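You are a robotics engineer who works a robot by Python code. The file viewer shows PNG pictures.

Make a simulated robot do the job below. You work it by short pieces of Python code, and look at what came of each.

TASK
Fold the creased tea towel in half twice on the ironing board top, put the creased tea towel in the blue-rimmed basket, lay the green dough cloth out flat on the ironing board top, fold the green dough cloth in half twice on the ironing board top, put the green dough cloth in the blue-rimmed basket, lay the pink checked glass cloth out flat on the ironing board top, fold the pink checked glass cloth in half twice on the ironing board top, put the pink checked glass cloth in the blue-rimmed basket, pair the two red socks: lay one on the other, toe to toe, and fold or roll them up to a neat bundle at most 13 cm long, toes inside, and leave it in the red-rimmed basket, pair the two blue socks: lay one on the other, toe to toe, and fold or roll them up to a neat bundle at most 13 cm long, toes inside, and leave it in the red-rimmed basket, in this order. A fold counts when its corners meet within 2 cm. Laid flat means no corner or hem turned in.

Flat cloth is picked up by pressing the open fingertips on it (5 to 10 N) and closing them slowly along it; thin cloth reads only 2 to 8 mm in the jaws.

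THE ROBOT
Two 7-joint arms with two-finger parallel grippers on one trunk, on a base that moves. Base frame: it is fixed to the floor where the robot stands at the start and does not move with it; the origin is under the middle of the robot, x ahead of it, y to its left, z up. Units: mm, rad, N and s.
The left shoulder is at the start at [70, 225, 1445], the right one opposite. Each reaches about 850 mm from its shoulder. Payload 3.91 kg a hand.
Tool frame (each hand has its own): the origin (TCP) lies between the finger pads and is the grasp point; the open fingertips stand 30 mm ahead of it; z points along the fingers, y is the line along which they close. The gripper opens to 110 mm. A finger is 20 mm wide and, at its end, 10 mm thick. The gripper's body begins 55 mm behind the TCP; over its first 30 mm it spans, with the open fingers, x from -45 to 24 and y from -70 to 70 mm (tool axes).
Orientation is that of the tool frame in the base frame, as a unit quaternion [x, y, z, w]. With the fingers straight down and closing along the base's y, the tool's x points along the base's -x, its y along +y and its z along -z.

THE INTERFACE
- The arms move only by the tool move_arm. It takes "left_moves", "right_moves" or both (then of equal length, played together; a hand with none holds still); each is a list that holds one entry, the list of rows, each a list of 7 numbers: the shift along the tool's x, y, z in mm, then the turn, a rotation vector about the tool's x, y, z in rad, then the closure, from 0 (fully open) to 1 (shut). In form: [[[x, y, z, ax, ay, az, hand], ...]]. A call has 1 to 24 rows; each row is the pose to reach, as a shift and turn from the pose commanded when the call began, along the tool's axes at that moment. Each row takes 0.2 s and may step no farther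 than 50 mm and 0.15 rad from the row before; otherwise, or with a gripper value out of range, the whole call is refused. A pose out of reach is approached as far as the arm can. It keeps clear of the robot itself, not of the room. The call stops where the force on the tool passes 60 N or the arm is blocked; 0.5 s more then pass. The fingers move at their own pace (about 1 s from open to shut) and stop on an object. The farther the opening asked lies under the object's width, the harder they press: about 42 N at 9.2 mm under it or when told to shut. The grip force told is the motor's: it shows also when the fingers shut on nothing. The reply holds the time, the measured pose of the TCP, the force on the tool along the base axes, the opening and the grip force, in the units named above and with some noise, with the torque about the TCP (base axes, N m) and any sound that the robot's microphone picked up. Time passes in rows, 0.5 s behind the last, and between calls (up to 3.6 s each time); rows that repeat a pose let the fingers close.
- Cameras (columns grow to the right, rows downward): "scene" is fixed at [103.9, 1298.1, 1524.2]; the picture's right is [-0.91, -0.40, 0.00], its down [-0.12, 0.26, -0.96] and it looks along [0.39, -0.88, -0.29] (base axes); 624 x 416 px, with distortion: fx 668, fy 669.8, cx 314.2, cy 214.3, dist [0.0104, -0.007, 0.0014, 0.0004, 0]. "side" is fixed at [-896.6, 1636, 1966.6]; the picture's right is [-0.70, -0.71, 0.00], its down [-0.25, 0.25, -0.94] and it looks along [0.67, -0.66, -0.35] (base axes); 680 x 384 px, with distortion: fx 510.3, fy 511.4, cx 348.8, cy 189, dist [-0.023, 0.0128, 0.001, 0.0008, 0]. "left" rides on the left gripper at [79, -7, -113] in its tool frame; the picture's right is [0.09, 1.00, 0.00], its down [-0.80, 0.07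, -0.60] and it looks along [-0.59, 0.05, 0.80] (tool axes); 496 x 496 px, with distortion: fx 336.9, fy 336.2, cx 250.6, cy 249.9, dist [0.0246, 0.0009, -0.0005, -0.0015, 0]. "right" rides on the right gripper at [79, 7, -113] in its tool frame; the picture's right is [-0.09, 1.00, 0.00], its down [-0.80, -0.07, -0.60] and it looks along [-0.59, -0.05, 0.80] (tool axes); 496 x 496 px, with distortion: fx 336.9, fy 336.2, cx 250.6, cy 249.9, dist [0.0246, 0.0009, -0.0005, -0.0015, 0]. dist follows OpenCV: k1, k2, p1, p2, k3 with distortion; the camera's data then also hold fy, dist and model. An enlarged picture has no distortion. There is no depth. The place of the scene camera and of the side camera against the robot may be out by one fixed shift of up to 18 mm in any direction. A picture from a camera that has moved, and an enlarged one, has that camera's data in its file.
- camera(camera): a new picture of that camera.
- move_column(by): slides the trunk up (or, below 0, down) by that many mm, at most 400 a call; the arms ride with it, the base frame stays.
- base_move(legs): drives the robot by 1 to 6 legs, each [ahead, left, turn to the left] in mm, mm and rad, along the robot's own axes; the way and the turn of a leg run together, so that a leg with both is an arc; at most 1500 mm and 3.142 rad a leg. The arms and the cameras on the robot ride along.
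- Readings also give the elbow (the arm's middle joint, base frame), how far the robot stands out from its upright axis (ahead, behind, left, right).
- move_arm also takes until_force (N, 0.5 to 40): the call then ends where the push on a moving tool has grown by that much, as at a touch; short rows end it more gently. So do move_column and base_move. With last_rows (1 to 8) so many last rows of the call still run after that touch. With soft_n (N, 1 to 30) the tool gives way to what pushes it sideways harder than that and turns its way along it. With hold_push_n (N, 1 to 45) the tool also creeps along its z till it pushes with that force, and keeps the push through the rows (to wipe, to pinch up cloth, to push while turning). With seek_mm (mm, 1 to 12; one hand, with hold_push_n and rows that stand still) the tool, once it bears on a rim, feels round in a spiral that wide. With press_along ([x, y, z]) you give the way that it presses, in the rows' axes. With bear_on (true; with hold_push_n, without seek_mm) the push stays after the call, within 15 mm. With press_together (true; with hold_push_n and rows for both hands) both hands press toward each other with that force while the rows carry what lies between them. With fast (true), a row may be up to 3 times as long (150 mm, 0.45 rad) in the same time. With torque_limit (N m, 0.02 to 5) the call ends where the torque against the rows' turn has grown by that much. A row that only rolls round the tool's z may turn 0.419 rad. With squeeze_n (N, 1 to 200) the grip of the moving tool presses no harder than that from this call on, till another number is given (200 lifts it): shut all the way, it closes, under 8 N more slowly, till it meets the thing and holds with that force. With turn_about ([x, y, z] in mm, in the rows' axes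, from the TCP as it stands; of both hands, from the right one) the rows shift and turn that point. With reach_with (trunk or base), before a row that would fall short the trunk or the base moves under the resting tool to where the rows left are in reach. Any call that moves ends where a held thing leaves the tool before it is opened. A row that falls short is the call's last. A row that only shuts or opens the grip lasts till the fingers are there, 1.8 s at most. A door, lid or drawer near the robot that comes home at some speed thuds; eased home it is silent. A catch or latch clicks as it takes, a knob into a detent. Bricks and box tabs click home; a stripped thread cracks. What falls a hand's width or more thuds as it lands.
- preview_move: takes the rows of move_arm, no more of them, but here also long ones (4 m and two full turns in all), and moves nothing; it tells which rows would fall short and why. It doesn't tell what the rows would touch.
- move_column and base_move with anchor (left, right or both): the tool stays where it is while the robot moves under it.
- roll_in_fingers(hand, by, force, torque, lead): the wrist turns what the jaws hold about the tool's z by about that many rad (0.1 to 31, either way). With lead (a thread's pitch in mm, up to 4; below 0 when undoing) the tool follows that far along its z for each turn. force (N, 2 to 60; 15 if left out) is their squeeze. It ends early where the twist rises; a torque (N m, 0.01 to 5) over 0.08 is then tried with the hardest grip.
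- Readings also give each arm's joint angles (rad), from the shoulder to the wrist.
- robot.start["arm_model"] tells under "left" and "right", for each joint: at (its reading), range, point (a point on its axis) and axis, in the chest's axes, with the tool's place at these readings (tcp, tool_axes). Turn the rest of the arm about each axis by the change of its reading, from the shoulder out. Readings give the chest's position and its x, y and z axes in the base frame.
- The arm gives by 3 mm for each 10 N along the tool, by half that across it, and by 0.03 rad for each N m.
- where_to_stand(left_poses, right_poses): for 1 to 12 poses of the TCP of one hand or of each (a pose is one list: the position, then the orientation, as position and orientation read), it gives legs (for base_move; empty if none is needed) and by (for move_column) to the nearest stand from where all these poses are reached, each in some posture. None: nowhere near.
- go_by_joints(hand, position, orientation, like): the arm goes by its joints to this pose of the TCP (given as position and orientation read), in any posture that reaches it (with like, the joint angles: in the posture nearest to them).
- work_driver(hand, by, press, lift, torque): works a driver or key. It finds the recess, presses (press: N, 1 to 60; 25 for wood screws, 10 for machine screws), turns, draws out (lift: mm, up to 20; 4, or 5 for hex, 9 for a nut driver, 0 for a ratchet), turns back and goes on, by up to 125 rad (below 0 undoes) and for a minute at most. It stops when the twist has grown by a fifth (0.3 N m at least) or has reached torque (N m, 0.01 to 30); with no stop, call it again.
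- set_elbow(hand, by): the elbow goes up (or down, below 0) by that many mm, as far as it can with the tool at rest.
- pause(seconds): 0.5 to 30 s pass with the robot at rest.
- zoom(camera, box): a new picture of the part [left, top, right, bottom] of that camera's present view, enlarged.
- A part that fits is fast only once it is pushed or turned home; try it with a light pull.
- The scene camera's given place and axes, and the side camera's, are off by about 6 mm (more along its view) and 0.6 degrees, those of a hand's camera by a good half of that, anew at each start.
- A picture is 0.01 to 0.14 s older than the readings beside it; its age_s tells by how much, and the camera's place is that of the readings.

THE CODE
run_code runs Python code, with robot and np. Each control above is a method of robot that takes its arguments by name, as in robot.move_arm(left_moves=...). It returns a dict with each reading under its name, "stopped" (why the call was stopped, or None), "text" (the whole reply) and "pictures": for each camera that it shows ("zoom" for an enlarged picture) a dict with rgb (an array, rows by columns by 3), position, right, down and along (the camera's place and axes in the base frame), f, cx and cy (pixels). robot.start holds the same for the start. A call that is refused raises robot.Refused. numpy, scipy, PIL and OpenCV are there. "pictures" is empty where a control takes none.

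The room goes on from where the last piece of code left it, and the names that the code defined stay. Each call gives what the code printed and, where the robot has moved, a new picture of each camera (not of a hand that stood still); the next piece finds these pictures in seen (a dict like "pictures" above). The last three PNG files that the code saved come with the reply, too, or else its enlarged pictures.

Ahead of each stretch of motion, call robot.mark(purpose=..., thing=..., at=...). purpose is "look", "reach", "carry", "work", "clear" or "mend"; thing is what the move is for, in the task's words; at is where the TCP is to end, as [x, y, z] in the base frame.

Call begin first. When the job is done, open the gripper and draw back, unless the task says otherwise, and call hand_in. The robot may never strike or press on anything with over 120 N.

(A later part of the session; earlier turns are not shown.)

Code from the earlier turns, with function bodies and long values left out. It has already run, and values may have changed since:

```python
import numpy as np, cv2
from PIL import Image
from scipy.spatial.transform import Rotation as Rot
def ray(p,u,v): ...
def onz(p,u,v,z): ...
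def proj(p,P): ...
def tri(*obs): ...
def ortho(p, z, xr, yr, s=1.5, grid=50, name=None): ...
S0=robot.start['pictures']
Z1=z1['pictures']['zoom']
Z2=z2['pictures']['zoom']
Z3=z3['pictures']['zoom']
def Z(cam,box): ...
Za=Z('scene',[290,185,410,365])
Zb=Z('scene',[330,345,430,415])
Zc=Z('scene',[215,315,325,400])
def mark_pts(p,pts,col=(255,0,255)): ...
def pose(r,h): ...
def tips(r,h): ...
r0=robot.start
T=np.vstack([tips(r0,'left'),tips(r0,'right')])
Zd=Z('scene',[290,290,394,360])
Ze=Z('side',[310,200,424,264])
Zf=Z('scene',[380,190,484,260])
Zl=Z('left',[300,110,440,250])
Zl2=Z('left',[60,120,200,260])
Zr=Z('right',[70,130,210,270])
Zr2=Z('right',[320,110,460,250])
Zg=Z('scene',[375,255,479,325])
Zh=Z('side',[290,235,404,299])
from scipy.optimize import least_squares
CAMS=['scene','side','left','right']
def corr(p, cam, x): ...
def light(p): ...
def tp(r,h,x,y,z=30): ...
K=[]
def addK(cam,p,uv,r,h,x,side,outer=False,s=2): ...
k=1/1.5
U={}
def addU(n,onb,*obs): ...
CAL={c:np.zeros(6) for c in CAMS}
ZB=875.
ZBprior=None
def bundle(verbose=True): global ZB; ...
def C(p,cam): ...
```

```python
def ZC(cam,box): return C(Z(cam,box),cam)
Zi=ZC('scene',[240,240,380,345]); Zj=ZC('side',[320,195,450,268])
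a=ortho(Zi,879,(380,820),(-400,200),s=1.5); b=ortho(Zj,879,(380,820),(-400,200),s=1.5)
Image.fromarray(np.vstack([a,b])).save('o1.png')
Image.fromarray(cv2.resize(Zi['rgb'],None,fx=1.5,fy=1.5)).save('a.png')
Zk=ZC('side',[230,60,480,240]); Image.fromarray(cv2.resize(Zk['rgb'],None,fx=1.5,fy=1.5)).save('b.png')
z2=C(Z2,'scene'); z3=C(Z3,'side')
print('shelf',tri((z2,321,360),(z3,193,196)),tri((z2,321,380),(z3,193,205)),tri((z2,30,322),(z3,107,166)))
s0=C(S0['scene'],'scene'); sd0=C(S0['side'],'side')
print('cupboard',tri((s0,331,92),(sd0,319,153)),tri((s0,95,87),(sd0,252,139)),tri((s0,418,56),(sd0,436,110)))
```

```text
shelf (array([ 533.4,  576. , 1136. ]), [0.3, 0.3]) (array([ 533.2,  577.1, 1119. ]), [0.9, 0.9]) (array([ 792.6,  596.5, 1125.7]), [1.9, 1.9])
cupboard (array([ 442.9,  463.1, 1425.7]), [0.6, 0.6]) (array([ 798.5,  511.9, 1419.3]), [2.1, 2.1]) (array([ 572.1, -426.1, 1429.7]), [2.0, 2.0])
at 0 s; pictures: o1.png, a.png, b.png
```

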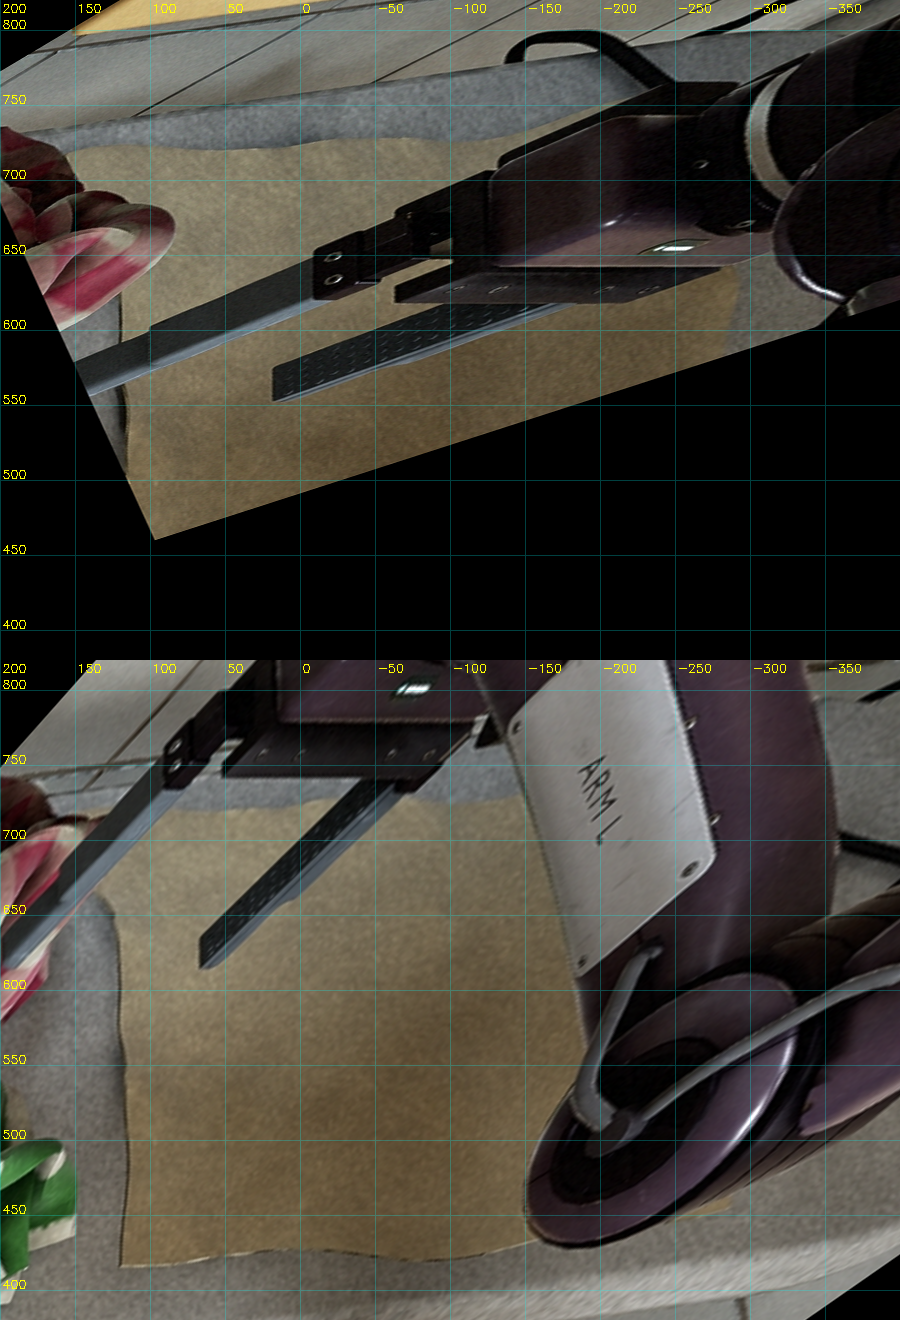

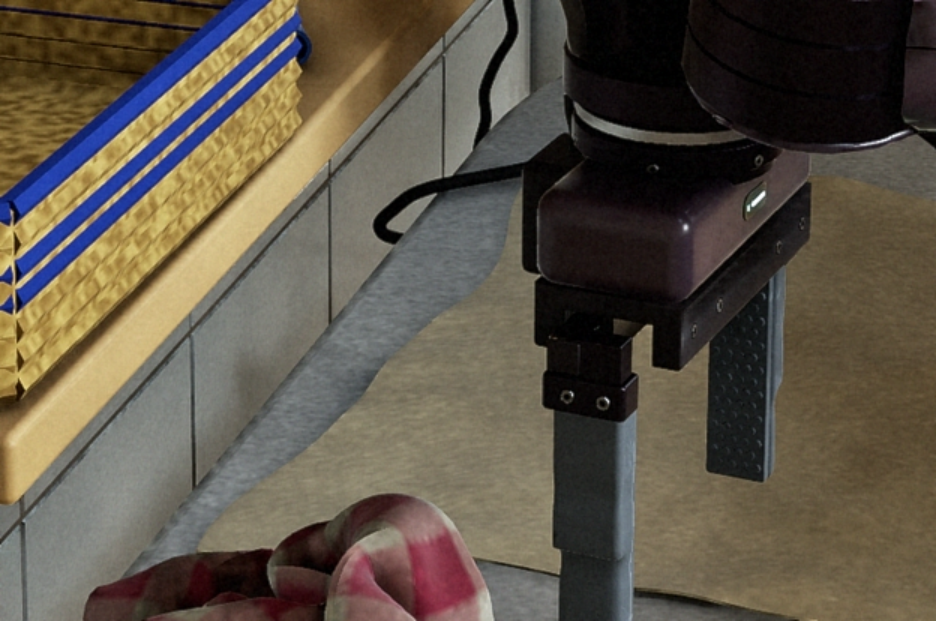

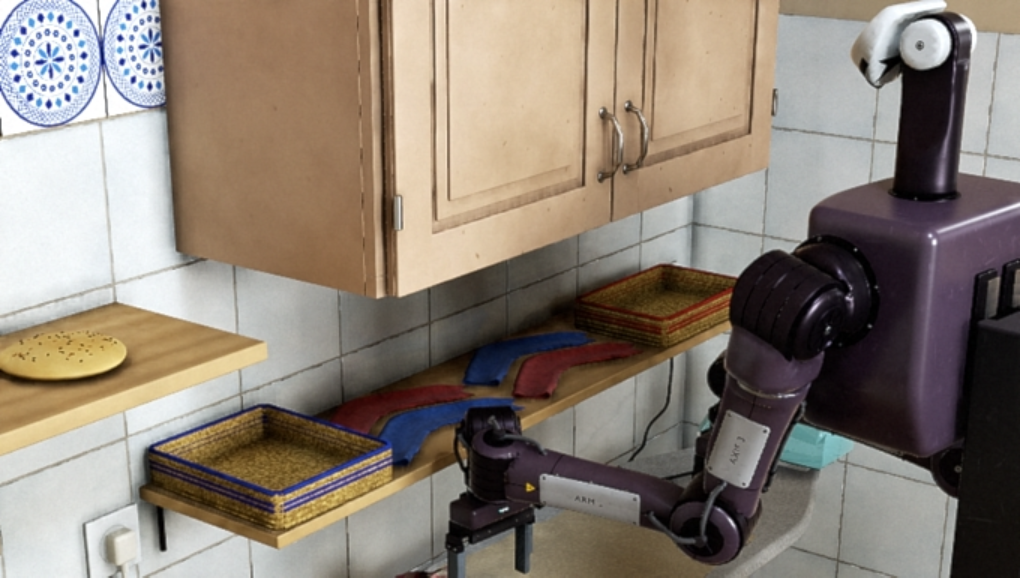

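```python
from scipy.spatial.transform import Slerp
from scipy.interpolate import PchipInterpolator, CubicSpline
TH=np.radians(8.27); RW=Rot.from_euler('z',TH)
def W(a,b,z): return RW.apply([a,b,z])
def A(P): return RW.inv().apply(np.array(P,float))
RD=Rot.from_quat([0,1,0,0])
def O(tilt=0,yaw=0,side=0,roll=0):
    # fingers down, camera toward the robot; tilt: fingers point ahead (hand's own ahead); side: fingers point to hand's left; yaw about vertical; roll about tool z
    return RW*Rot.from_euler('z',yaw,degrees=True)*Rot.from_euler('x',side,degrees=True)*Rot.from_euler('y',-tilt,degrees=True)*RD*Rot.from_euler('z',roll,degrees=True)
def G(w): return float(np.clip(1-w/110,0,1))
def lowpt(R,w=0):
    # offset from TCP of the lowest fingertip edge's middle
    xs=R.apply([1,0,0])[2]
    return R.apply([0 if abs(xs)<0.05 else -10*np.sign(xs),0,30])
def at(a,b,z,R,w):
    # waypoint whose lowest fingertip edge is at room point a,b,z
    return (W(a,b,z)-lowpt(R),R,G(w))
CMD={h:[*pose(r0,h),0.0] for h in('left','right')}
LAST=r0
def rows_from(h,poses):
    P0,R0,_=CMD[h]
    return [[*map(float,R0.inv().apply(P-P0)),*map(float,(R0.inv()*R).as_rotvec()),float(np.clip(g,0,1))] for P,R,g in poses]
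def show(r,hands=('left','right')):
    for h in hands:
        P,R=pose(r,h); e=(CMD[h][1].inv()*R).magnitude()
        print(h,'tip',A(P+lowpt(R)).round(1),'err',A(P-CMD[h][0]).round(1),round(e,3),'w',r[h+'_width'],'gf',r[h+'_finger_force'],'F',A(r[h+'_ft_force']).round(1),'elb',A(r[h+'_elbow']).round(),'q',np.round(r[h+'_joint angles'],2))
    print('t',r['t'],'stopped',r['stopped'],'chest z',r['chest position'][2],[l for l in r['text'].split('\n') if any(s in l.lower() for s in('sound','short','heard','thud','left the'))])
def sync(r,h,rot=False):
    P,R=pose(r,h); CMD[h][0]=P
    if rot: CMD[h][1]=R
def send(L=None,Rr=None,**kw):
    global LAST
    n=len(L or Rr); nc=int(np.ceil(n/24)); cuts=np.linspace(0,n,nc+1).round().astype(int)
    for i0,i1 in zip(cuts[:-1],cuts[1:]):
        args={}
        if L: args['left_moves']=[rows_from('left',L[i0:i1])]
        if Rr: args['right_moves']=[rows_from('right',Rr[i0:i1])]
        r=robot.move_arm(**args,**kw); LAST=r
        for h,ps in(('left',L),('right',Rr)):
            if ps:
                CMD[h]=[np.array(ps[i1-1][0]),ps[i1-1][1],ps[i1-1][2]]
                if r['stopped'] or 'hold_push_n' in kw or 'soft_n' in kw:
                    sync(r,h,rot=(CMD[h][1].inv()*pose(r,h)[1]).magnitude()>0.04)
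        if r['stopped']: break
    return r
def curve(h,wps,ts,start=None):
    P0,R0,g0=start or CMD[h]
    Ps=np.array([P0]+[w[0] for w in wps]); Rs=[R0]+[w[1] for w in wps]; gs=[g0]+[w[2] for w in wps]
    fp=PchipInterpolator(ts,Ps) if len(ts)<3 else CubicSpline(ts,Ps,bc_type='natural') if CURVE=='cubic' else PchipInterpolator(ts,Ps)
    sl=Slerp(ts,Rot.concatenate(Rs))
    return lambda t:(fp(t),sl(float(np.clip(t,ts[0],ts[-1]))),float(np.interp(t,ts,gs)))
CURVE='pchip'
def plan(L=None,Rr=None,v=35,wv=0.11,nmin=2,ease=0.25):
    hs=[(h,w) for h,w in(('left',L),('right',Rr)) if w]
    def seglen(h,w):
        q=[CMD[h]]+list(w)
        return np.array([max(np.linalg.norm(b[0]-a[0])/v,(a[1].inv()*b[1]).magnitude()/wv,abs(a[2]-b[2])/0.2,1e-3) for a,b in zip(q[:-1],q[1:])])
    sl={h:seglen(h,w) for h,w in hs}
    if len(hs)==2 and len(L)==len(Rr): m=np.maximum(sl['left'],sl['right']); sl={'left':m,'right':m}
    n=max(nmin,int(np.ceil(max(s.sum() for s in sl.values())/(1-ease/2))))
    while True:
        t=(np.arange(n)+.5)/n; vel=np.minimum(1,np.minimum(t,1-t)/max(ease/2,1e-6)*0.75+0.25); s=np.cumsum(vel)/vel.sum()
        out={}; ok=True
        for h,w in hs:
            ts=np.concatenate([[0],np.cumsum(sl[h])]); f=curve(h,w,ts/ts[-1]); ps=[f(x) for x in s]; q=[CMD[h]]+ps
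            if max(np.linalg.norm(b[0]-a[0]) for a,b in zip(q[:-1],q[1:]))>48 or max((a[1].inv()*b[1]).magnitude() for a,b in zip(q[:-1],q[1:]))>0.14: ok=False
            # gripper: no changes under 3.3 mm
            gl=CMD[h][2]; gend=ps[-1][2]; pp=[]
            for i,(P,R,g) in enumerate(ps):
                if abs(g-gl)>=0.031: gl=gend if abs(g-gend)<0.031 else g
                pp.append((P,R,gl))
            out[h]=pp
        if ok: break
        n+=1
    return out.get('left'),out.get('right')
def go(L=None,Rr=None,v=35,wv=0.11,nmin=2,ease=0.25,quiet=False,**kw):
    l,r_=plan(L,Rr,v,wv,nmin,ease); r=send(l,r_,**kw)
    if not quiet: show(r,[h for h,w in(('left',L),('right',Rr)) if w])
    return r
def prev(L=None,Rr=None):
    args={}
    if L: args['left_moves']=[rows_from('left',L)]
    if Rr: args['right_moves']=[rows_from('right',Rr)]
    print(robot.preview_move(**args)['text'])
def mk(purpose,thing,wp): robot.mark(purpose=purpose,thing=thing,at=[float(x) for x in (wp[0] if isinstance(wp,(tuple,list)) and not np.isscalar(wp[0]) else wp)])
def orthoR(p,z,ar,br,s=1.5,grid=50,name=None):
    q=dict(p)
    for k_ in('position','right','down','along'): q[k_]=A(p[k_])
    return ortho(q,z,ar,br,s,grid,name)
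def onb(p,u,v,z=None): return A(onz(p,u,v,(ZB+1.5) if z is None else z)).round(1)
def save(im,name,s=1):
    if isinstance(im,dict): im=im['rgb']
    Image.fromarray(cv2.resize(im,None,fx=s,fy=s,interpolation=cv2.INTER_CUBIC) if s!=1 else im).save(name)
def cam(c): return C(robot.camera(camera=c)['pictures'][c],c)
# wrist size
za=C(Za,'scene')
def ony(p,u,v,y):
    o,d=ray(p,u,v); return (o+d*(y-o[1])/d[1]).round()
print('wrist top',ony(za,300,30,253),'front',ony(za,248,80,253),'cam bottom',ony(C(Zg,'scene'),113,80,246))
zf=C(Zf,'scene'); print('right cam',[ony(zf,u/1.5,v/1.5,-146) for u,v in((848,162),(915,222),(905,100))])
print('shelf',A([533.4,576,1136]),'cup',A([442.9,463.1,1425]),A([572.1,-426.1,1429]))
for n,P in dict(NL=(415.3,119.8,879),NR=(454.6,-284.1,879),b1=(549.3,554,1180),b2=(786.8,581,1177),b3=(810.4,381.8,1178),b4=(574,358.6,1179),r1=(666,-300.8,1183),r2=(849.7,-293.5,1179)).items(): print(n,A(P).round())
R45=O(45)
prev([at(715,20,880,R45,45)],[at(705,-315,880,R45,45)])
prev([at(560,20,1060,R45,45)],[at(560,-315,1060,R45,45)])
```

```text
wrist top [ 502.  253. 1223.] front [ 544.  253. 1178.] cam bottom [ 412.  246. 1105.]
right cam [array([ 349., -146., 1121.]), array([ 332., -146., 1107.]), array([ 337., -146., 1138.])]
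shelf [ 610.70402688  493.28708837 1136.        ] cup [ 504.90579709  394.57845363 1425.        ] [ 504.86146811 -503.95884556 1429.        ]
NL [428.  59. 879.]
NR [ 409. -347.  879.]
b1 [ 623.  469. 1180.]
b2 [ 862.  462. 1177.]
b3 [ 857.  261. 1178.]
b4 [ 620.  272. 1179.]
r1 [ 616. -393. 1183.]
r2 [ 799. -413. 1179.]
every row is in reach
every row is in reach
at 0 s; pictures: scene, side
```

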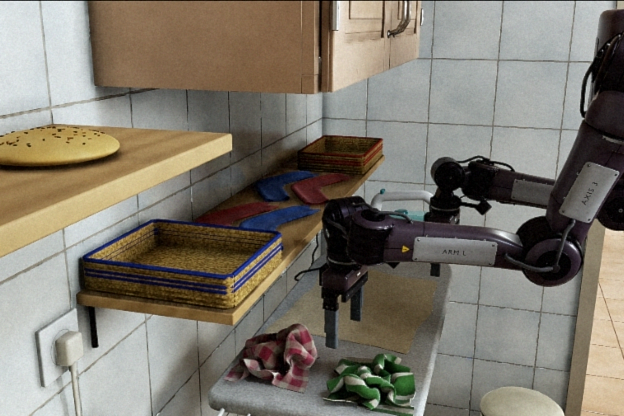

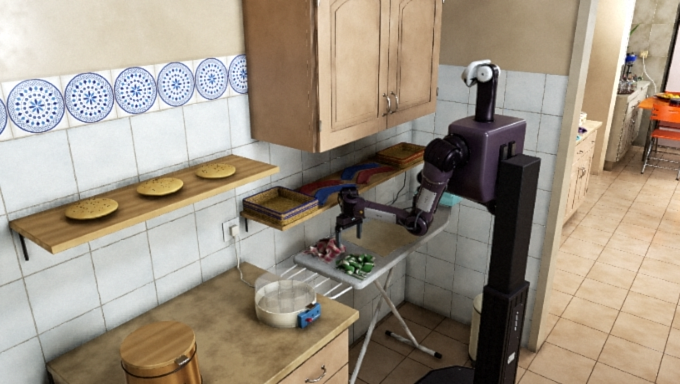

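```python
wl=at(630,20,945,R45,46); wr=at(625,-315,945,R45,46)
mk('reach','creased tea towel far corners',wl)
r=go([wl],[wr])
pl=cam('left'); pr=cam('right'); ps=ZC('scene',[240,250,450,390])
a=orthoR(pl,879.5,(560,800),(-100,160),s=2.2); b=orthoR(pr,879.5,(560,800),(-440,-180),s=2.2)
save(np.hstack([a,b]),'o1.png')
orthoR(ps,879.5,(360,800),(-420,160),s=1.8,name='o2.png');
```

```text
left tip [629.1  19.2 945.6] err [-1.  -0.7  0.5] 0.006 w 45.8 gf 0.1 F [-1.3 -0.7  1.1] elb [ 254.  290. 1198.] q [ 0.48  0.39 -1.04  1.36  0.22 -0.96  1.01]
right tip [ 624.7 -315.5  945.5] err [-0.4 -0.5  0.4] 0.003 w 46.2 gf 0.0 F [-1.8 -0.3 -0.6] elb [ 117. -293. 1162.] q [ 0.24  0.17 -0.1   1.27 -0.24 -0.67  0.23]
t 3.0 stopped None chest z 1444.8 []
at 3 s; pictures: scene, right, left, side, o1.png, o2.png
```

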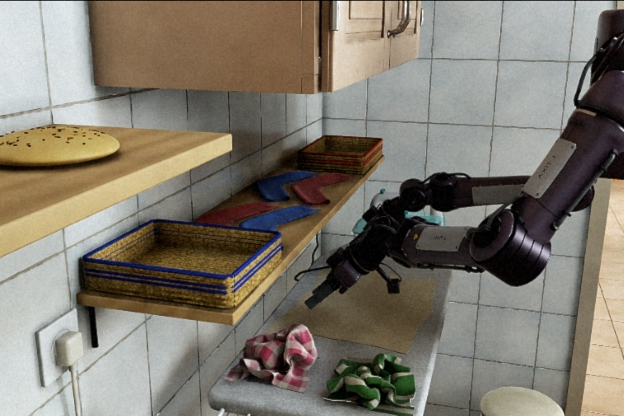

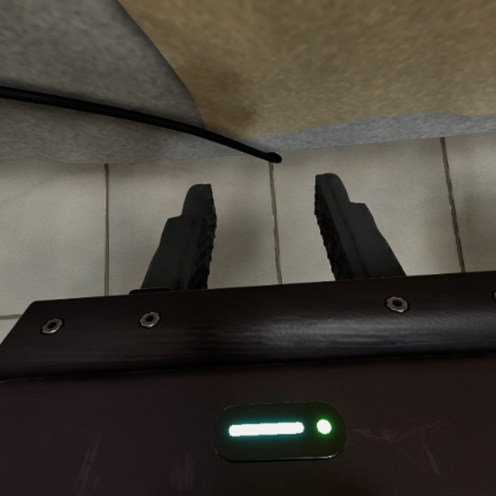

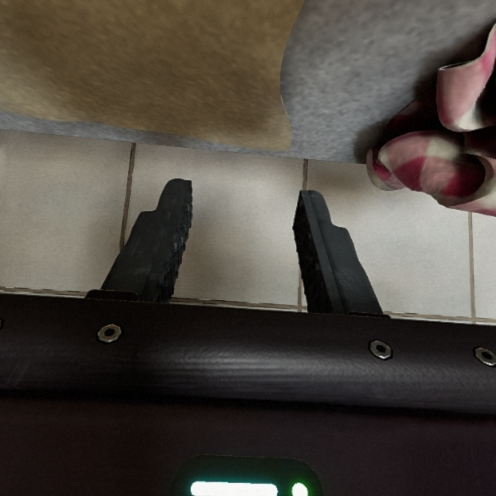

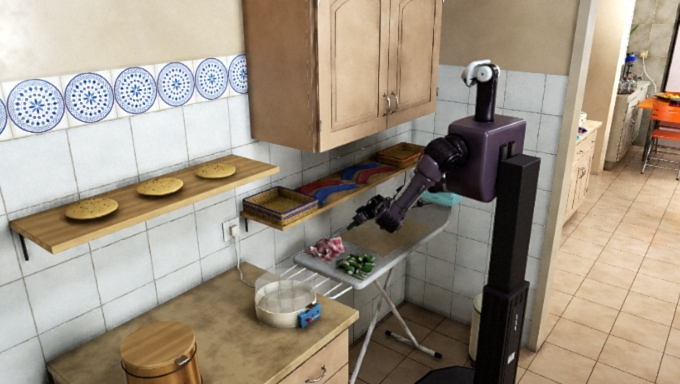

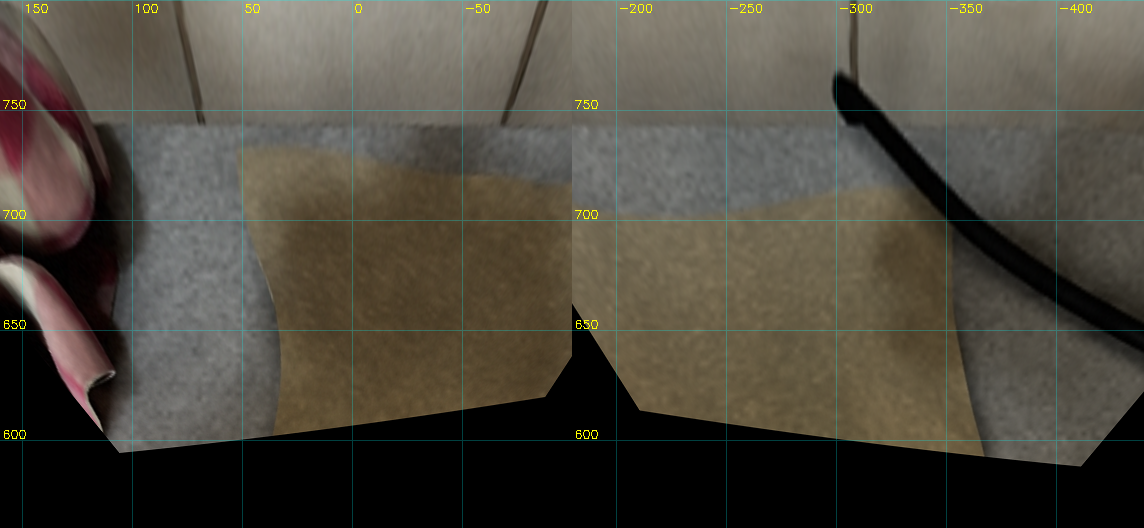

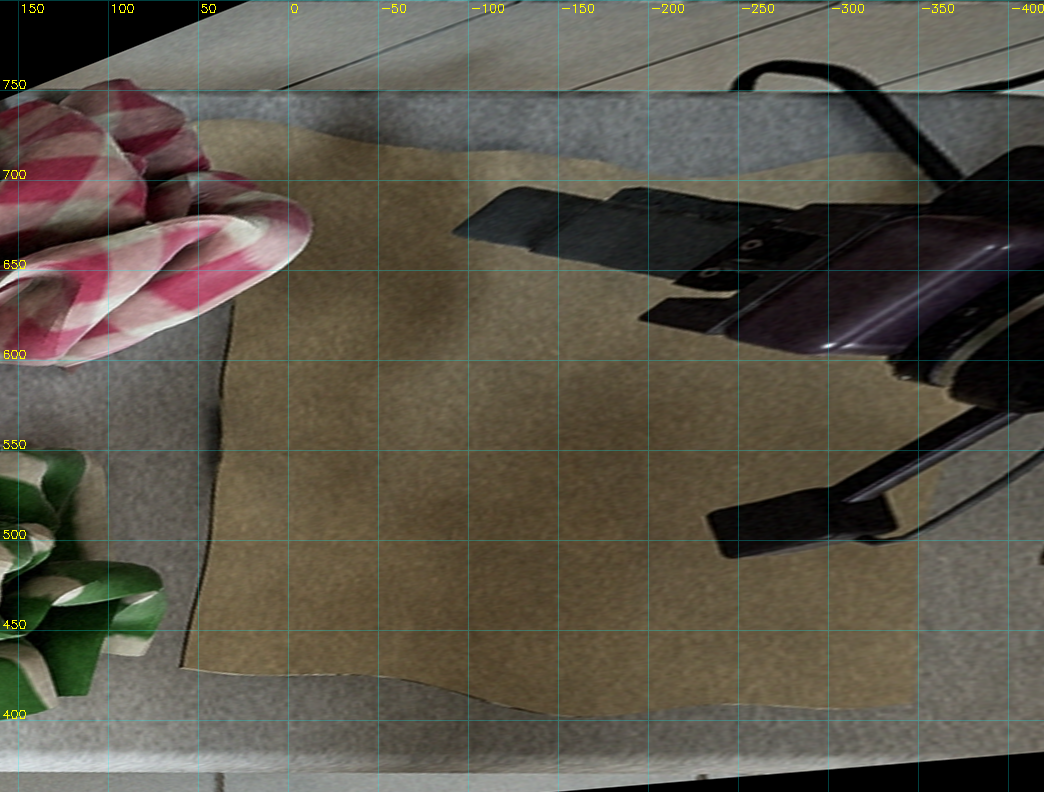

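```python
pc=ZC('scene',[280,225,384,295]); pd=ZC('right',[0,40,300,240]); pe=ZC('side',[370,175,460,230])
save(pc,'a.png',1.5); save(pd,'b.png',1.5); save(pe,'c.png',1.4)
```

```text
at 3 s; pictures: a.png, b.png, c.png
```

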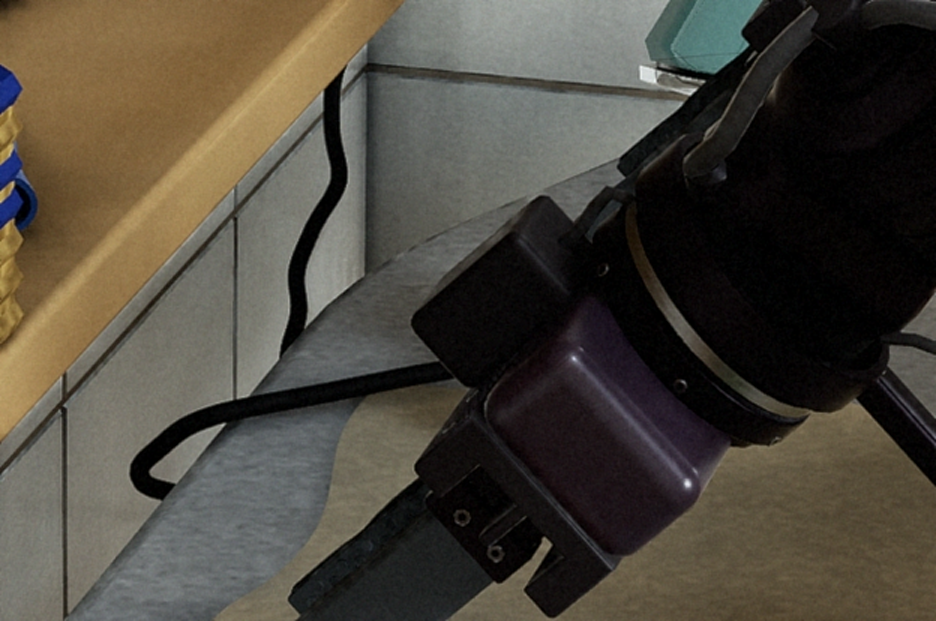

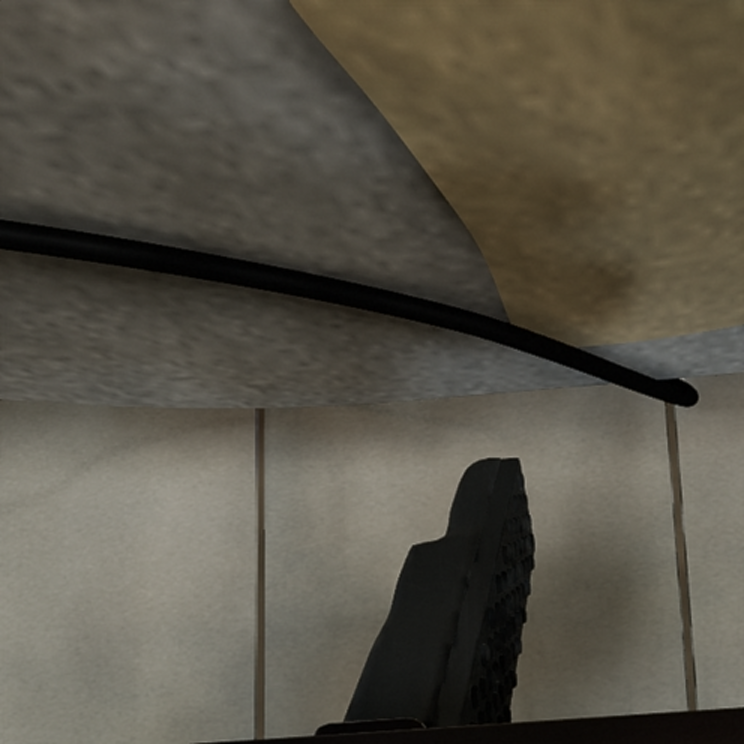

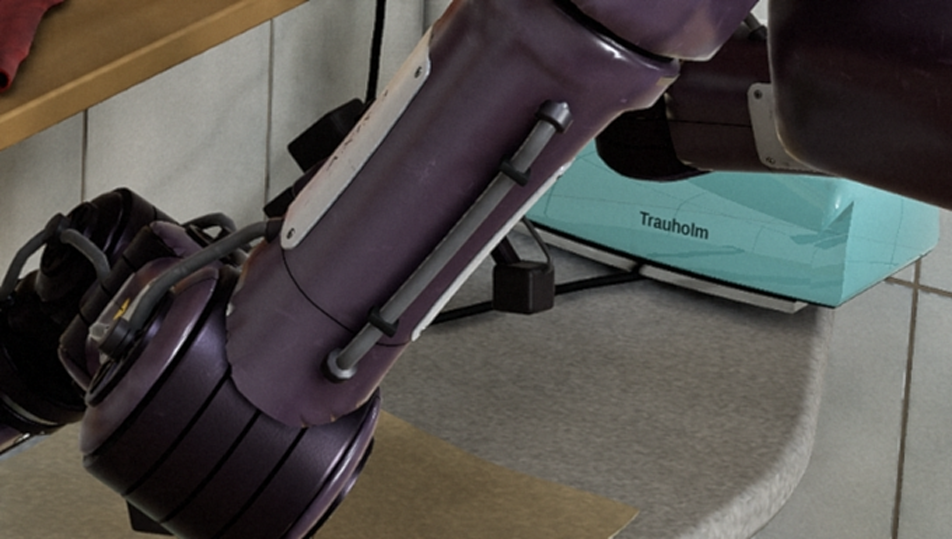

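```python
def down_axis(h): return [float(x) for x in CMD[h][1].inv().apply([0,0,-1])]
def hold(h,n,g=None): return [(CMD[h][0].copy(),CMD[h][1],CMD[h][2] if g is None else g)]*n
def press(hands,F=7,n=4,**kw):
    r=send(hold('left',n) if 'left' in hands else None,hold('right',n) if 'right' in hands else None,hold_push_n=F,press_along=down_axis(hands[0]),**kw)
    show(r,hands); return r
wl=at(716,15.5,882,R45,46); wr=at(694,-309,882,R45,46)
mk('reach','creased tea towel far corners',wl)
r=go([at(700,16,908,R45,46),wl],[at(682,-310,908,R45,46),wr],v=25)
r=press(['left','right'],7,4)
print(r['text'])
```

```text
left tip [715.9  14.  881.5] err [-0.1 -1.5 -0.6] 0.006 w 45.8 gf 0.0 F [-0.6  1.5  3.7] elb [ 300.  191. 1220.] q [ 0.69  0.08 -1.01  0.63  0.11 -0.59  1.05]
right tip [ 693.  -309.2  882.7] err [-1.1 -0.2  0.7] 0.002 w 46.2 gf 0.1 F [-1.  -0.4 -0.2] elb [ 219. -278. 1210.] q [ 0.61  0.08 -0.17  0.56 -0.15 -0.35  0.13]
t 5.5 stopped None chest z 1444.6 []
left tip [715.8  14.1 881. ] err [0. 0. 0.] 0.007 w 45.8 gf 0.1 F [0.7 2.  6.8] elb [ 301.  187. 1221.] q [ 0.7   0.06 -1.01  0.59  0.11 -0.57  1.06]
right tip [ 693.  -309.6  880.8] err [0. 0. 0.] 0.007 w 46.2 gf 0.1 F [-3.1  0.9  7.5] elb [ 226. -278. 1216.] q [ 0.64  0.07 -0.17  0.5  -0.15 -0.32  0.13]
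t 6.7 stopped None chest z 1444.8 []
t: 6.7
left_position: [692.2, 114.9, 909.2]
left_orientation: [-0.064, 0.921, 0.027, 0.384]
left_ft_force: [0.4, 2.1, 6.8]
left_mean force: [-0.55, 1.83, 5.43]
left_ft_torque: [-0.42, 0.29, -0.14]
left_width: 45.8
left_finger_force: 0.1
left_joint angles: [0.696, 0.065, -1.012, 0.593, 0.113, -0.571, 1.056]
left_elbow: [271.0, 228.1, 1221.0]
right_position: [716.1, -208.7, 909.0]
right_orientation: [-0.066, 0.92, 0.027, 0.385]
right_ft_force: [-3.2, 0.4, 7.5]
right_mean force: [-3.1, 0.2, 4.68]
right_ft_torque: [-0.11, -0.2, -0.11]
right_width: 46.2
right_finger_force: 0.1
right_joint angles: [0.635, 0.072, -0.173, 0.504, -0.15, -0.318, 0.129]
right_elbow: [264.0, -243.0, 1216.0]
left joints allow a turn about the tool's z of: [5.76, -1.92]
right joints allow a turn about the tool's z of: [5.585, -5.411]
trunk travel left (down, up): [-940.0, 0.0]
robot x, y, heading: [2.3, 0.6, -0.0]
stands out: [750.0, 260.0, 310.0, 300.0]
chest position: [3.5, -0.2, 1444.8]
chest axes: [[1.0, -0.0001, -0.0024], [0.0001, 1.0, 0.0001], [0.0024, -0.0001, 1.0]]
at 7 s; pictures: scene, right, left, side
```

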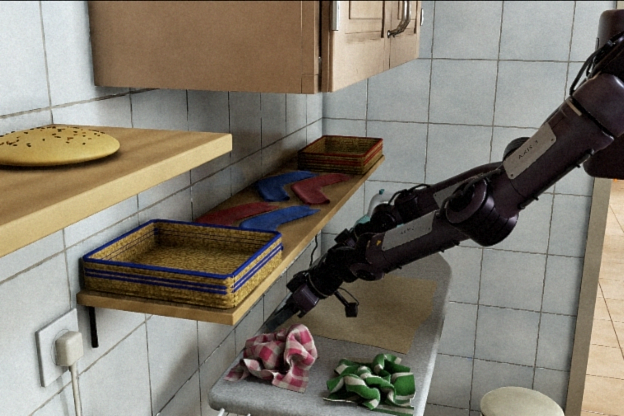

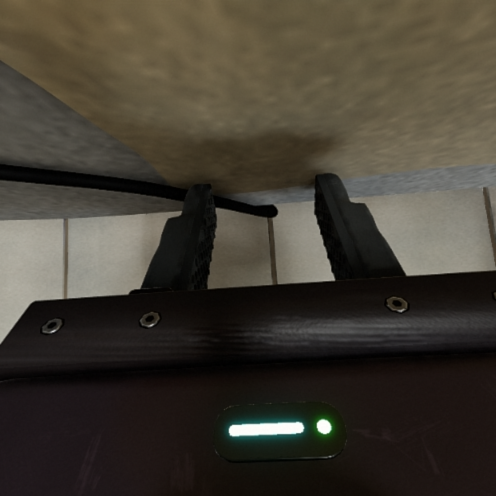

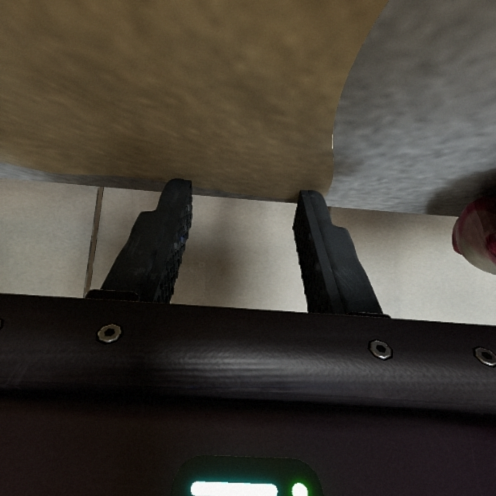

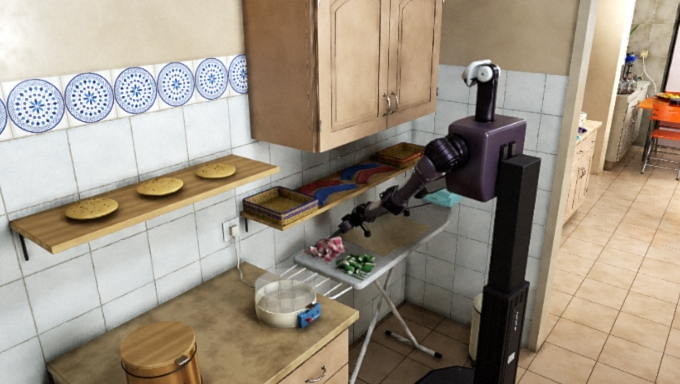

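```python
def pinch_rows(h,shift,n=9,wend=8):
    P,R,g=CMD[h]; w0=110*(1-g); out=[]
    ws=list(np.linspace(w0,wend,n+1)[1:])+[0,0,0]
    for i,w in enumerate(ws):
        wl_=([w0]+ws)[i]
        f=min(1,(w0-wl_)/(w0-4))
        out.append((P+np.array(shift)*f,R,G(w)))
    return out
mk('work','creased tea towel: pinch far corners',CMD['left'][0]+W(0,-21,0))
r=send(pinch_rows('left',W(0,-21,0)),pinch_rows('right',W(0,21,0)),hold_push_n=7,press_along=down_axis('left')); show(r)
a=ZC('left',[130,80,370,320]); b=ZC('right',[130,80,370,320])
save(np.hstack([a['rgb'][::-1,::-1],b['rgb'][::-1,::-1]]),'a.png')
```

```text
left tip [715.9  -6.4 883.9] err [0. 0. 0.] 0.01 w 3.3 gf 5.9 F [1.  2.5 7.8] elb [ 303.  165. 1226.] q [ 0.72 -0.   -1.02  0.52  0.14 -0.57  1.05]
right tip [ 694.7 -290.1  881.3] err [0. 0. 0.] 0.013 w 2.6 gf 14.8 F [-2.3 -3.3  7.5] elb [ 224. -268. 1212.] q [ 0.62  0.04 -0.19  0.53 -0.11 -0.33  0.13]
t 9.7 stopped None chest z 1444.6 []
at 10 s; pictures: scene, right, left, side, a.png
```

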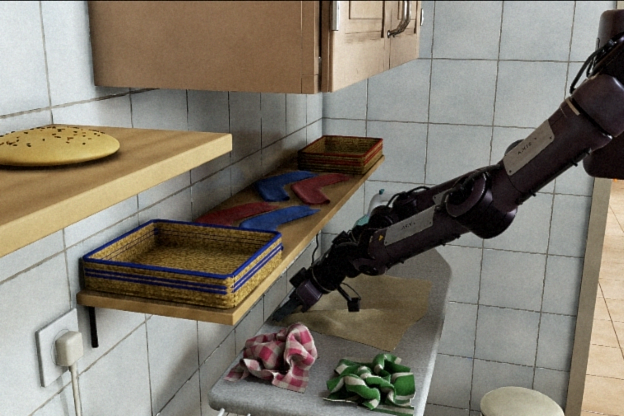

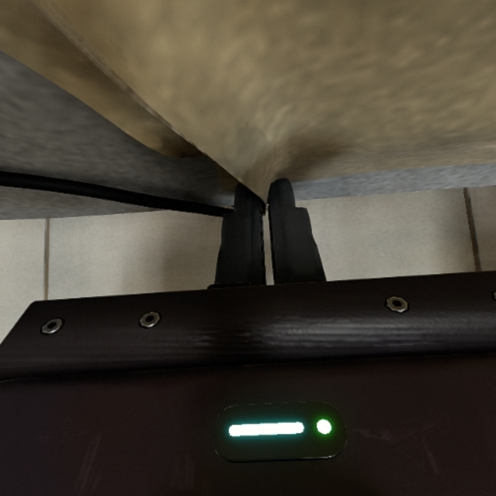

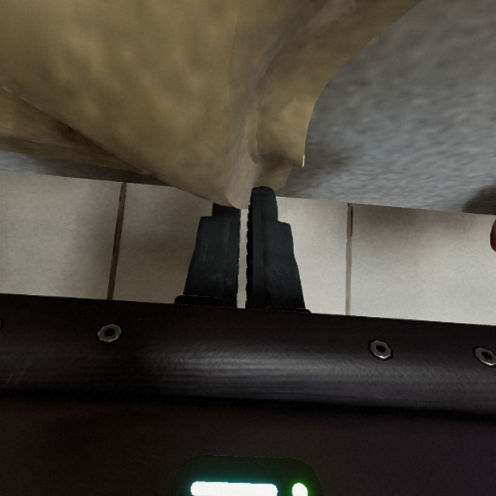

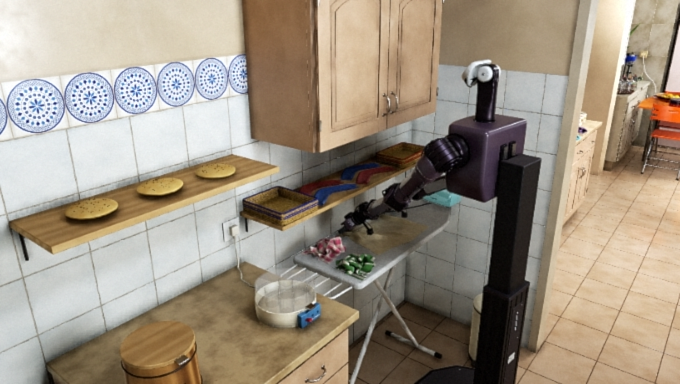

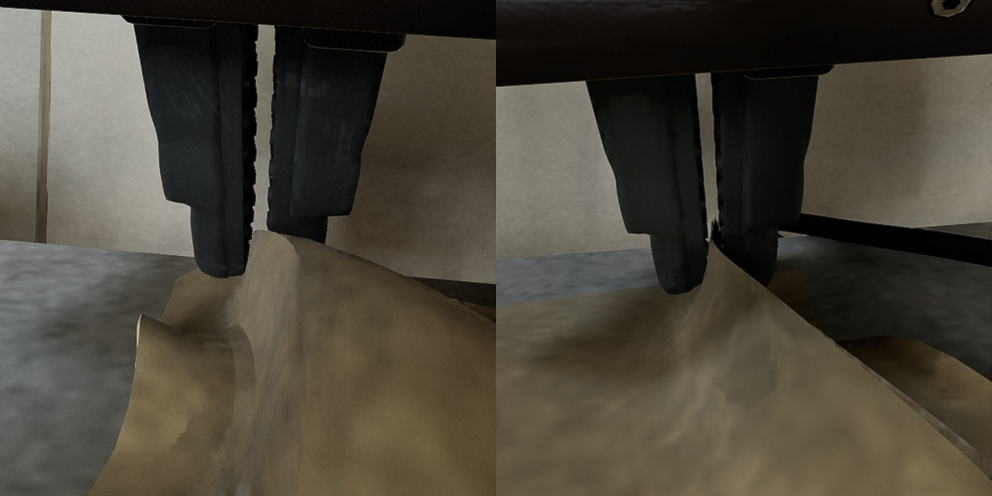

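```python
a=ZC('scene',[255,260,445,385]); save(a,'a.png',1.5)
orthoR(a,879.5,(360,800),(-420,160),s=1.6,name='b.png');
save(ZC('side',[320,200,450,270]),'c.png',1.4)
```

```text
at 10 s; pictures: a.png, b.png, c.png
```

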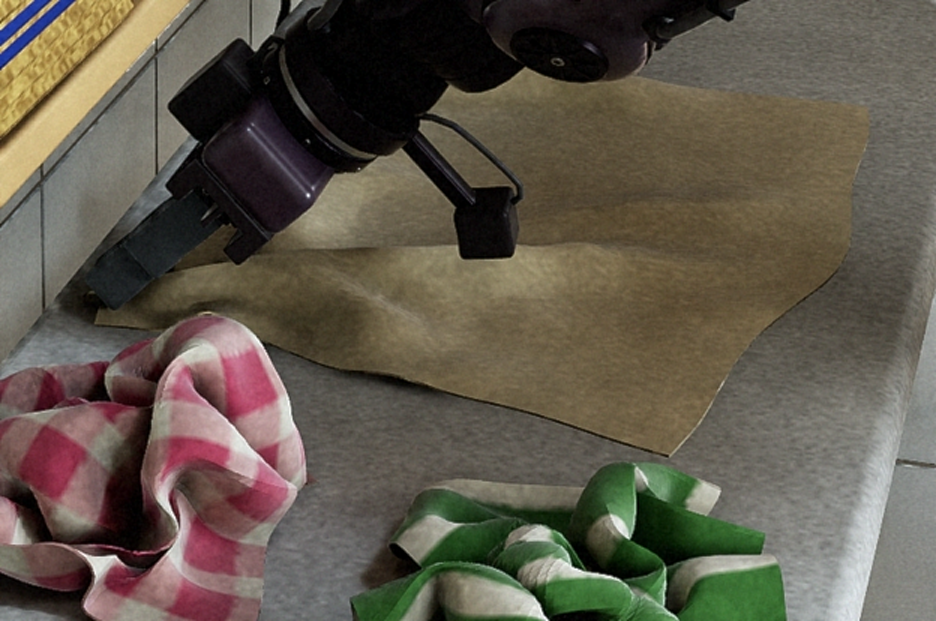

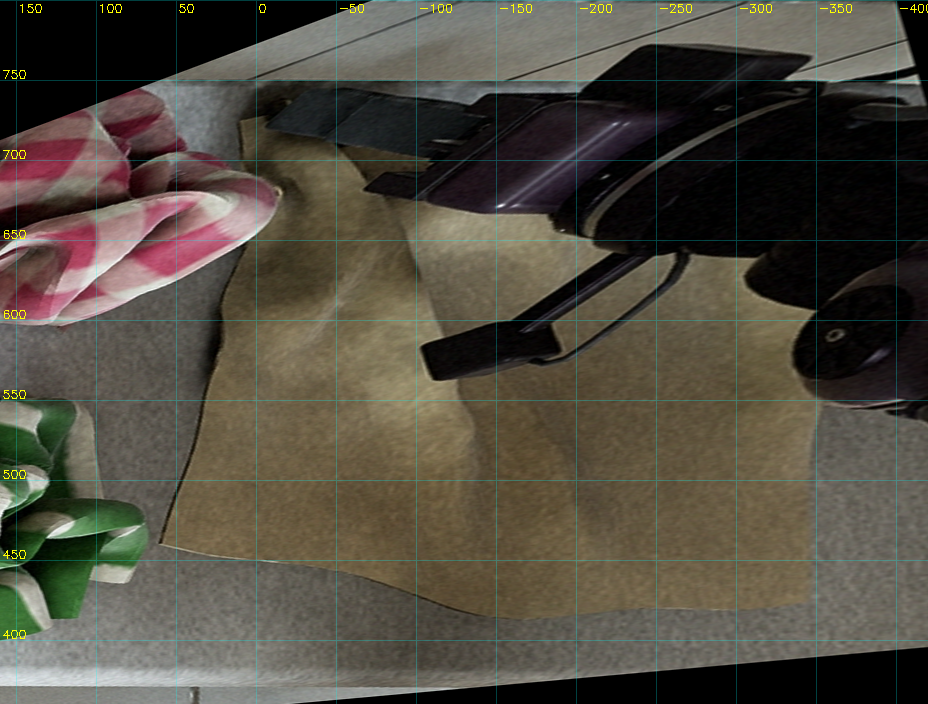

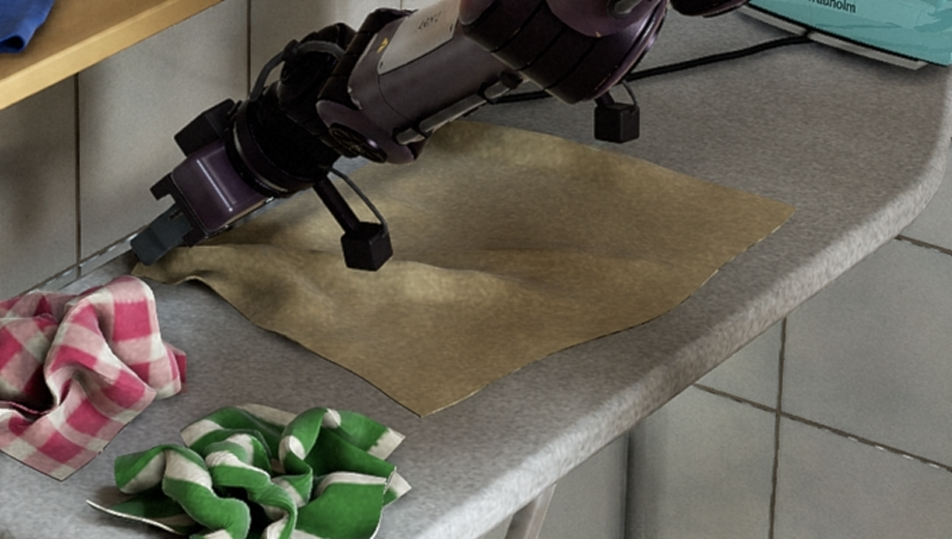

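```python
def onplane(p,u,v,P0,n):
    o,d=ray(p,u,v); return o+d*((P0-o)@n)/(d@n)
P,R=pose(r,'left')
for nm,(u,v),yy in(('box1',(168,103),25),('box2',(243,40),25),('cam',(460,258),8),('cam2',(513,258),8)):
    Q=onplane(a,u/1.5,v/1.5,P+R.apply([0,yy,0]),R.apply([0,1,0])); print(nm,R.inv().apply(Q-P).round(),A(Q).round())
wl=at(575,-2,1005,O(50),0); wr=at(552,-292,1005,O(50),0)
mk('work','creased tea towel: first fold',wl)
r=go([at(690,-5,915,R45,0),at(630,-3,975,O(47),0),wl],[at(668,-291,915,R45,0),at(608,-292,975,O(47),0),wr],v=20)
a=ZC('scene',[255,250,455,390]); save(a,'a.png',1.5)
save(ZC('side',[320,190,450,270]),'c.png',1.4)
```

```text
box1 [-46.  25. -66.] [687.  19. 992.]
box2 [ -46.   25. -113.] [ 653.   19. 1024.]
cam [  87.    8. -111.] [561.   1. 928.]
cam2 [ 101.    8. -130.] [538.   1. 931.]
left tip [ 573.9   -3.1 1002.8] err [-1.1 -1.  -2.1] 0.006 w 2.2 gf 42.2 F [ 0.5 -3.3  1.1] elb [ 264.  312. 1212.] q [ 0.54  0.48 -1.3   1.64  0.56 -1.14  0.93]
right tip [ 548.4 -288.3 1001.5] err [-3.4  3.5 -3.4] 0.009 w 2.6 gf 14.5 F [-0.5  3.3 -1.1] elb [  24. -284. 1149.] q [-0.08  0.18 -0.07  1.74 -0.23 -0.75  0.25]
t 12.7 stopped None chest z 1444.9 []
at 13 s; pictures: scene, right, left, side, a.png, c.png
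```

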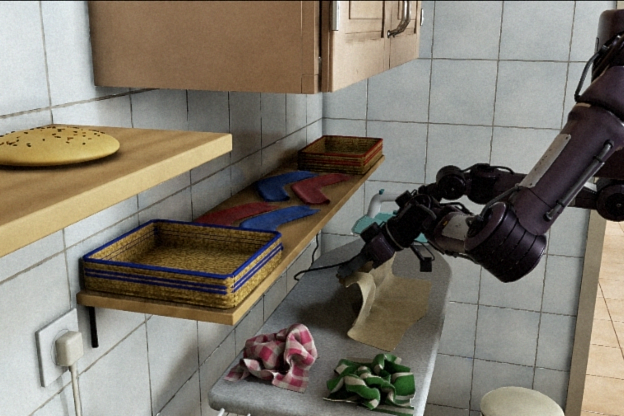

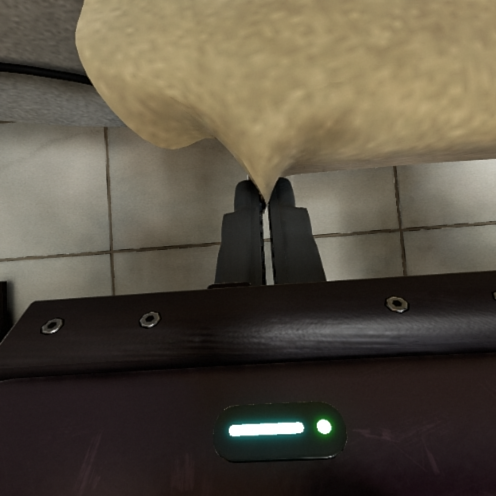

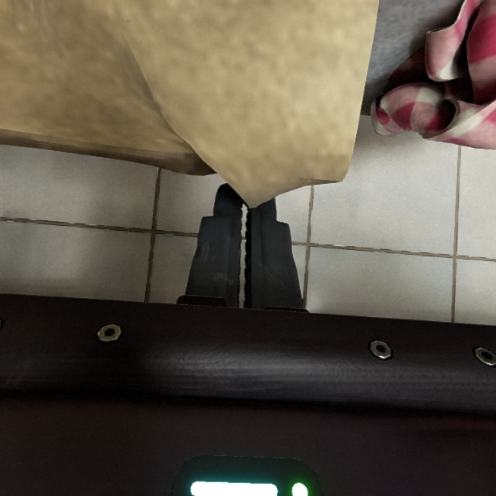

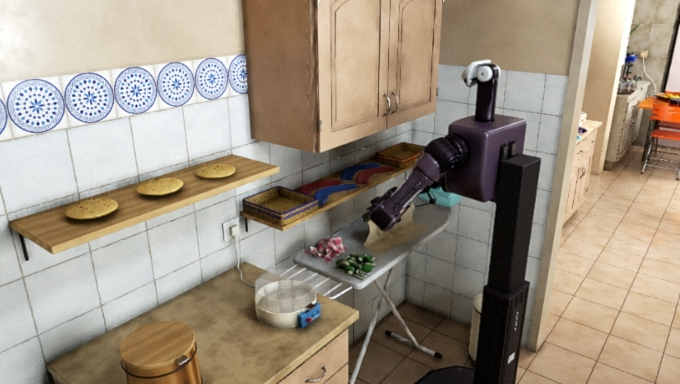

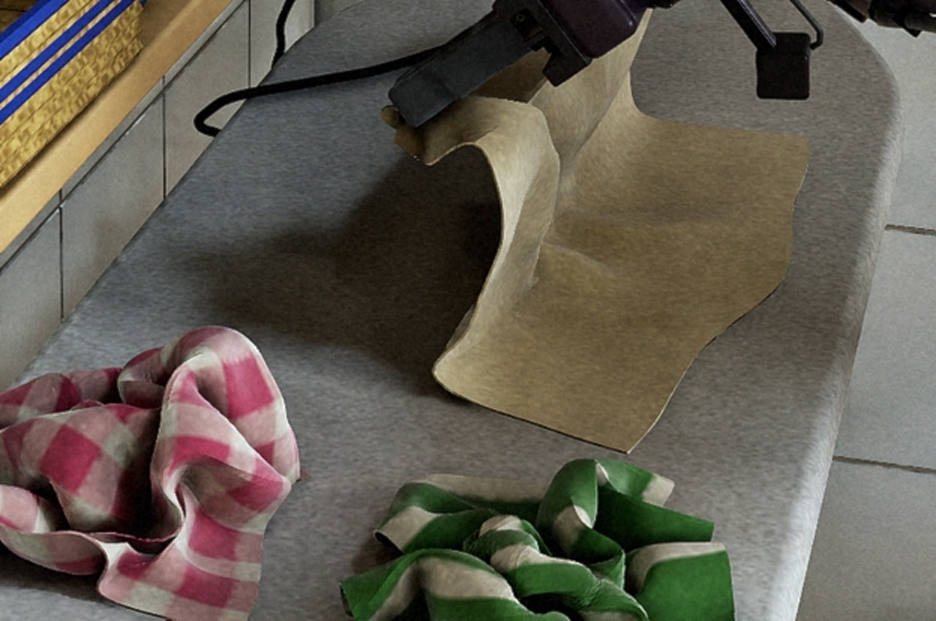

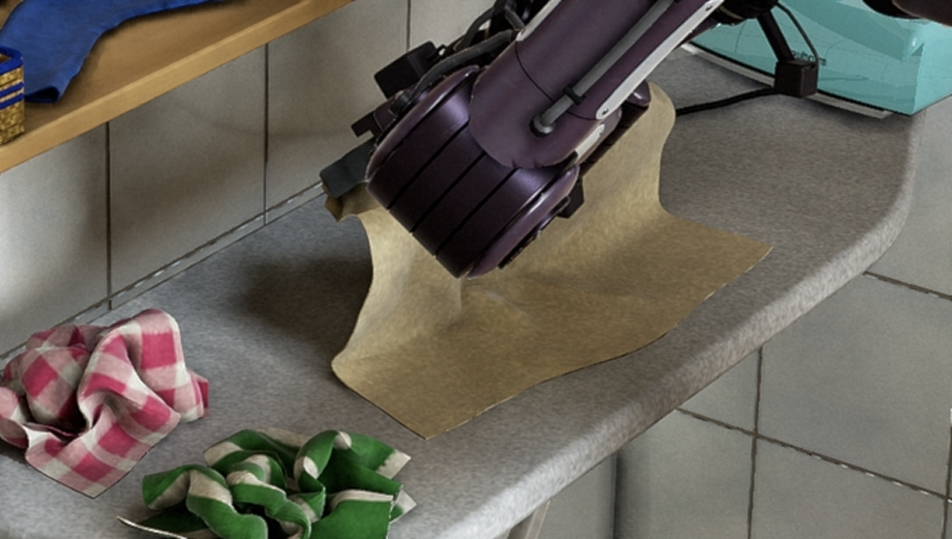

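```python
print('NL',onb(a,628/1.5,453/1.5),'NR',onb(a,808/1.5,137/1.5))
def resync(r,hands=('left','right')):
    for h in hands: CMD[h][0],CMD[h][1]=pose(r,h)
wl=at(510,-4,935,O(80),0); wr=at(478,-286,935,O(80),0)
L=[at(540,-4,985,O(65),0),wl]; Rr=[at(512,-287,985,O(65),0),wr]
prev(L,Rr)
mk('work','creased tea towel: first fold',wl)
r=go(L,Rr,v=16,wv=0.07)
a=ZC('scene',[310,255,460,365]); save(a,'a.png',1.5)
save(ZC('side',[340,200,450,270]),'c.png',1.4)
```

```text
NL [459.4  60.  879.5] NR [ 422.7 -344.7  879.5]
every row is in reach
left tip [509.5  -3.7 934.3] err [-0.5  0.3 -0.7] 0.001 w 2.2 gf 42.0 F [-1.2  1.9  0.4] elb [ 227.  227. 1172.] q [ 0.44  0.17 -1.84  1.01  1.45 -0.69  0.84]
right tip [ 476.7 -283.7  930.2] err [-1.3  2.3 -4.8] 0.002 w 2.6 gf 14.5 F [-2.6 -1.3 -1.3] elb [ -52. -266. 1159.] q [-0.35  0.16 -0.1   1.47 -0.01  0.3   0.11]
t 16.2 stopped None chest z 1444.5 []
at 16 s; pictures: scene, right, left, side, a.png, c.png
```

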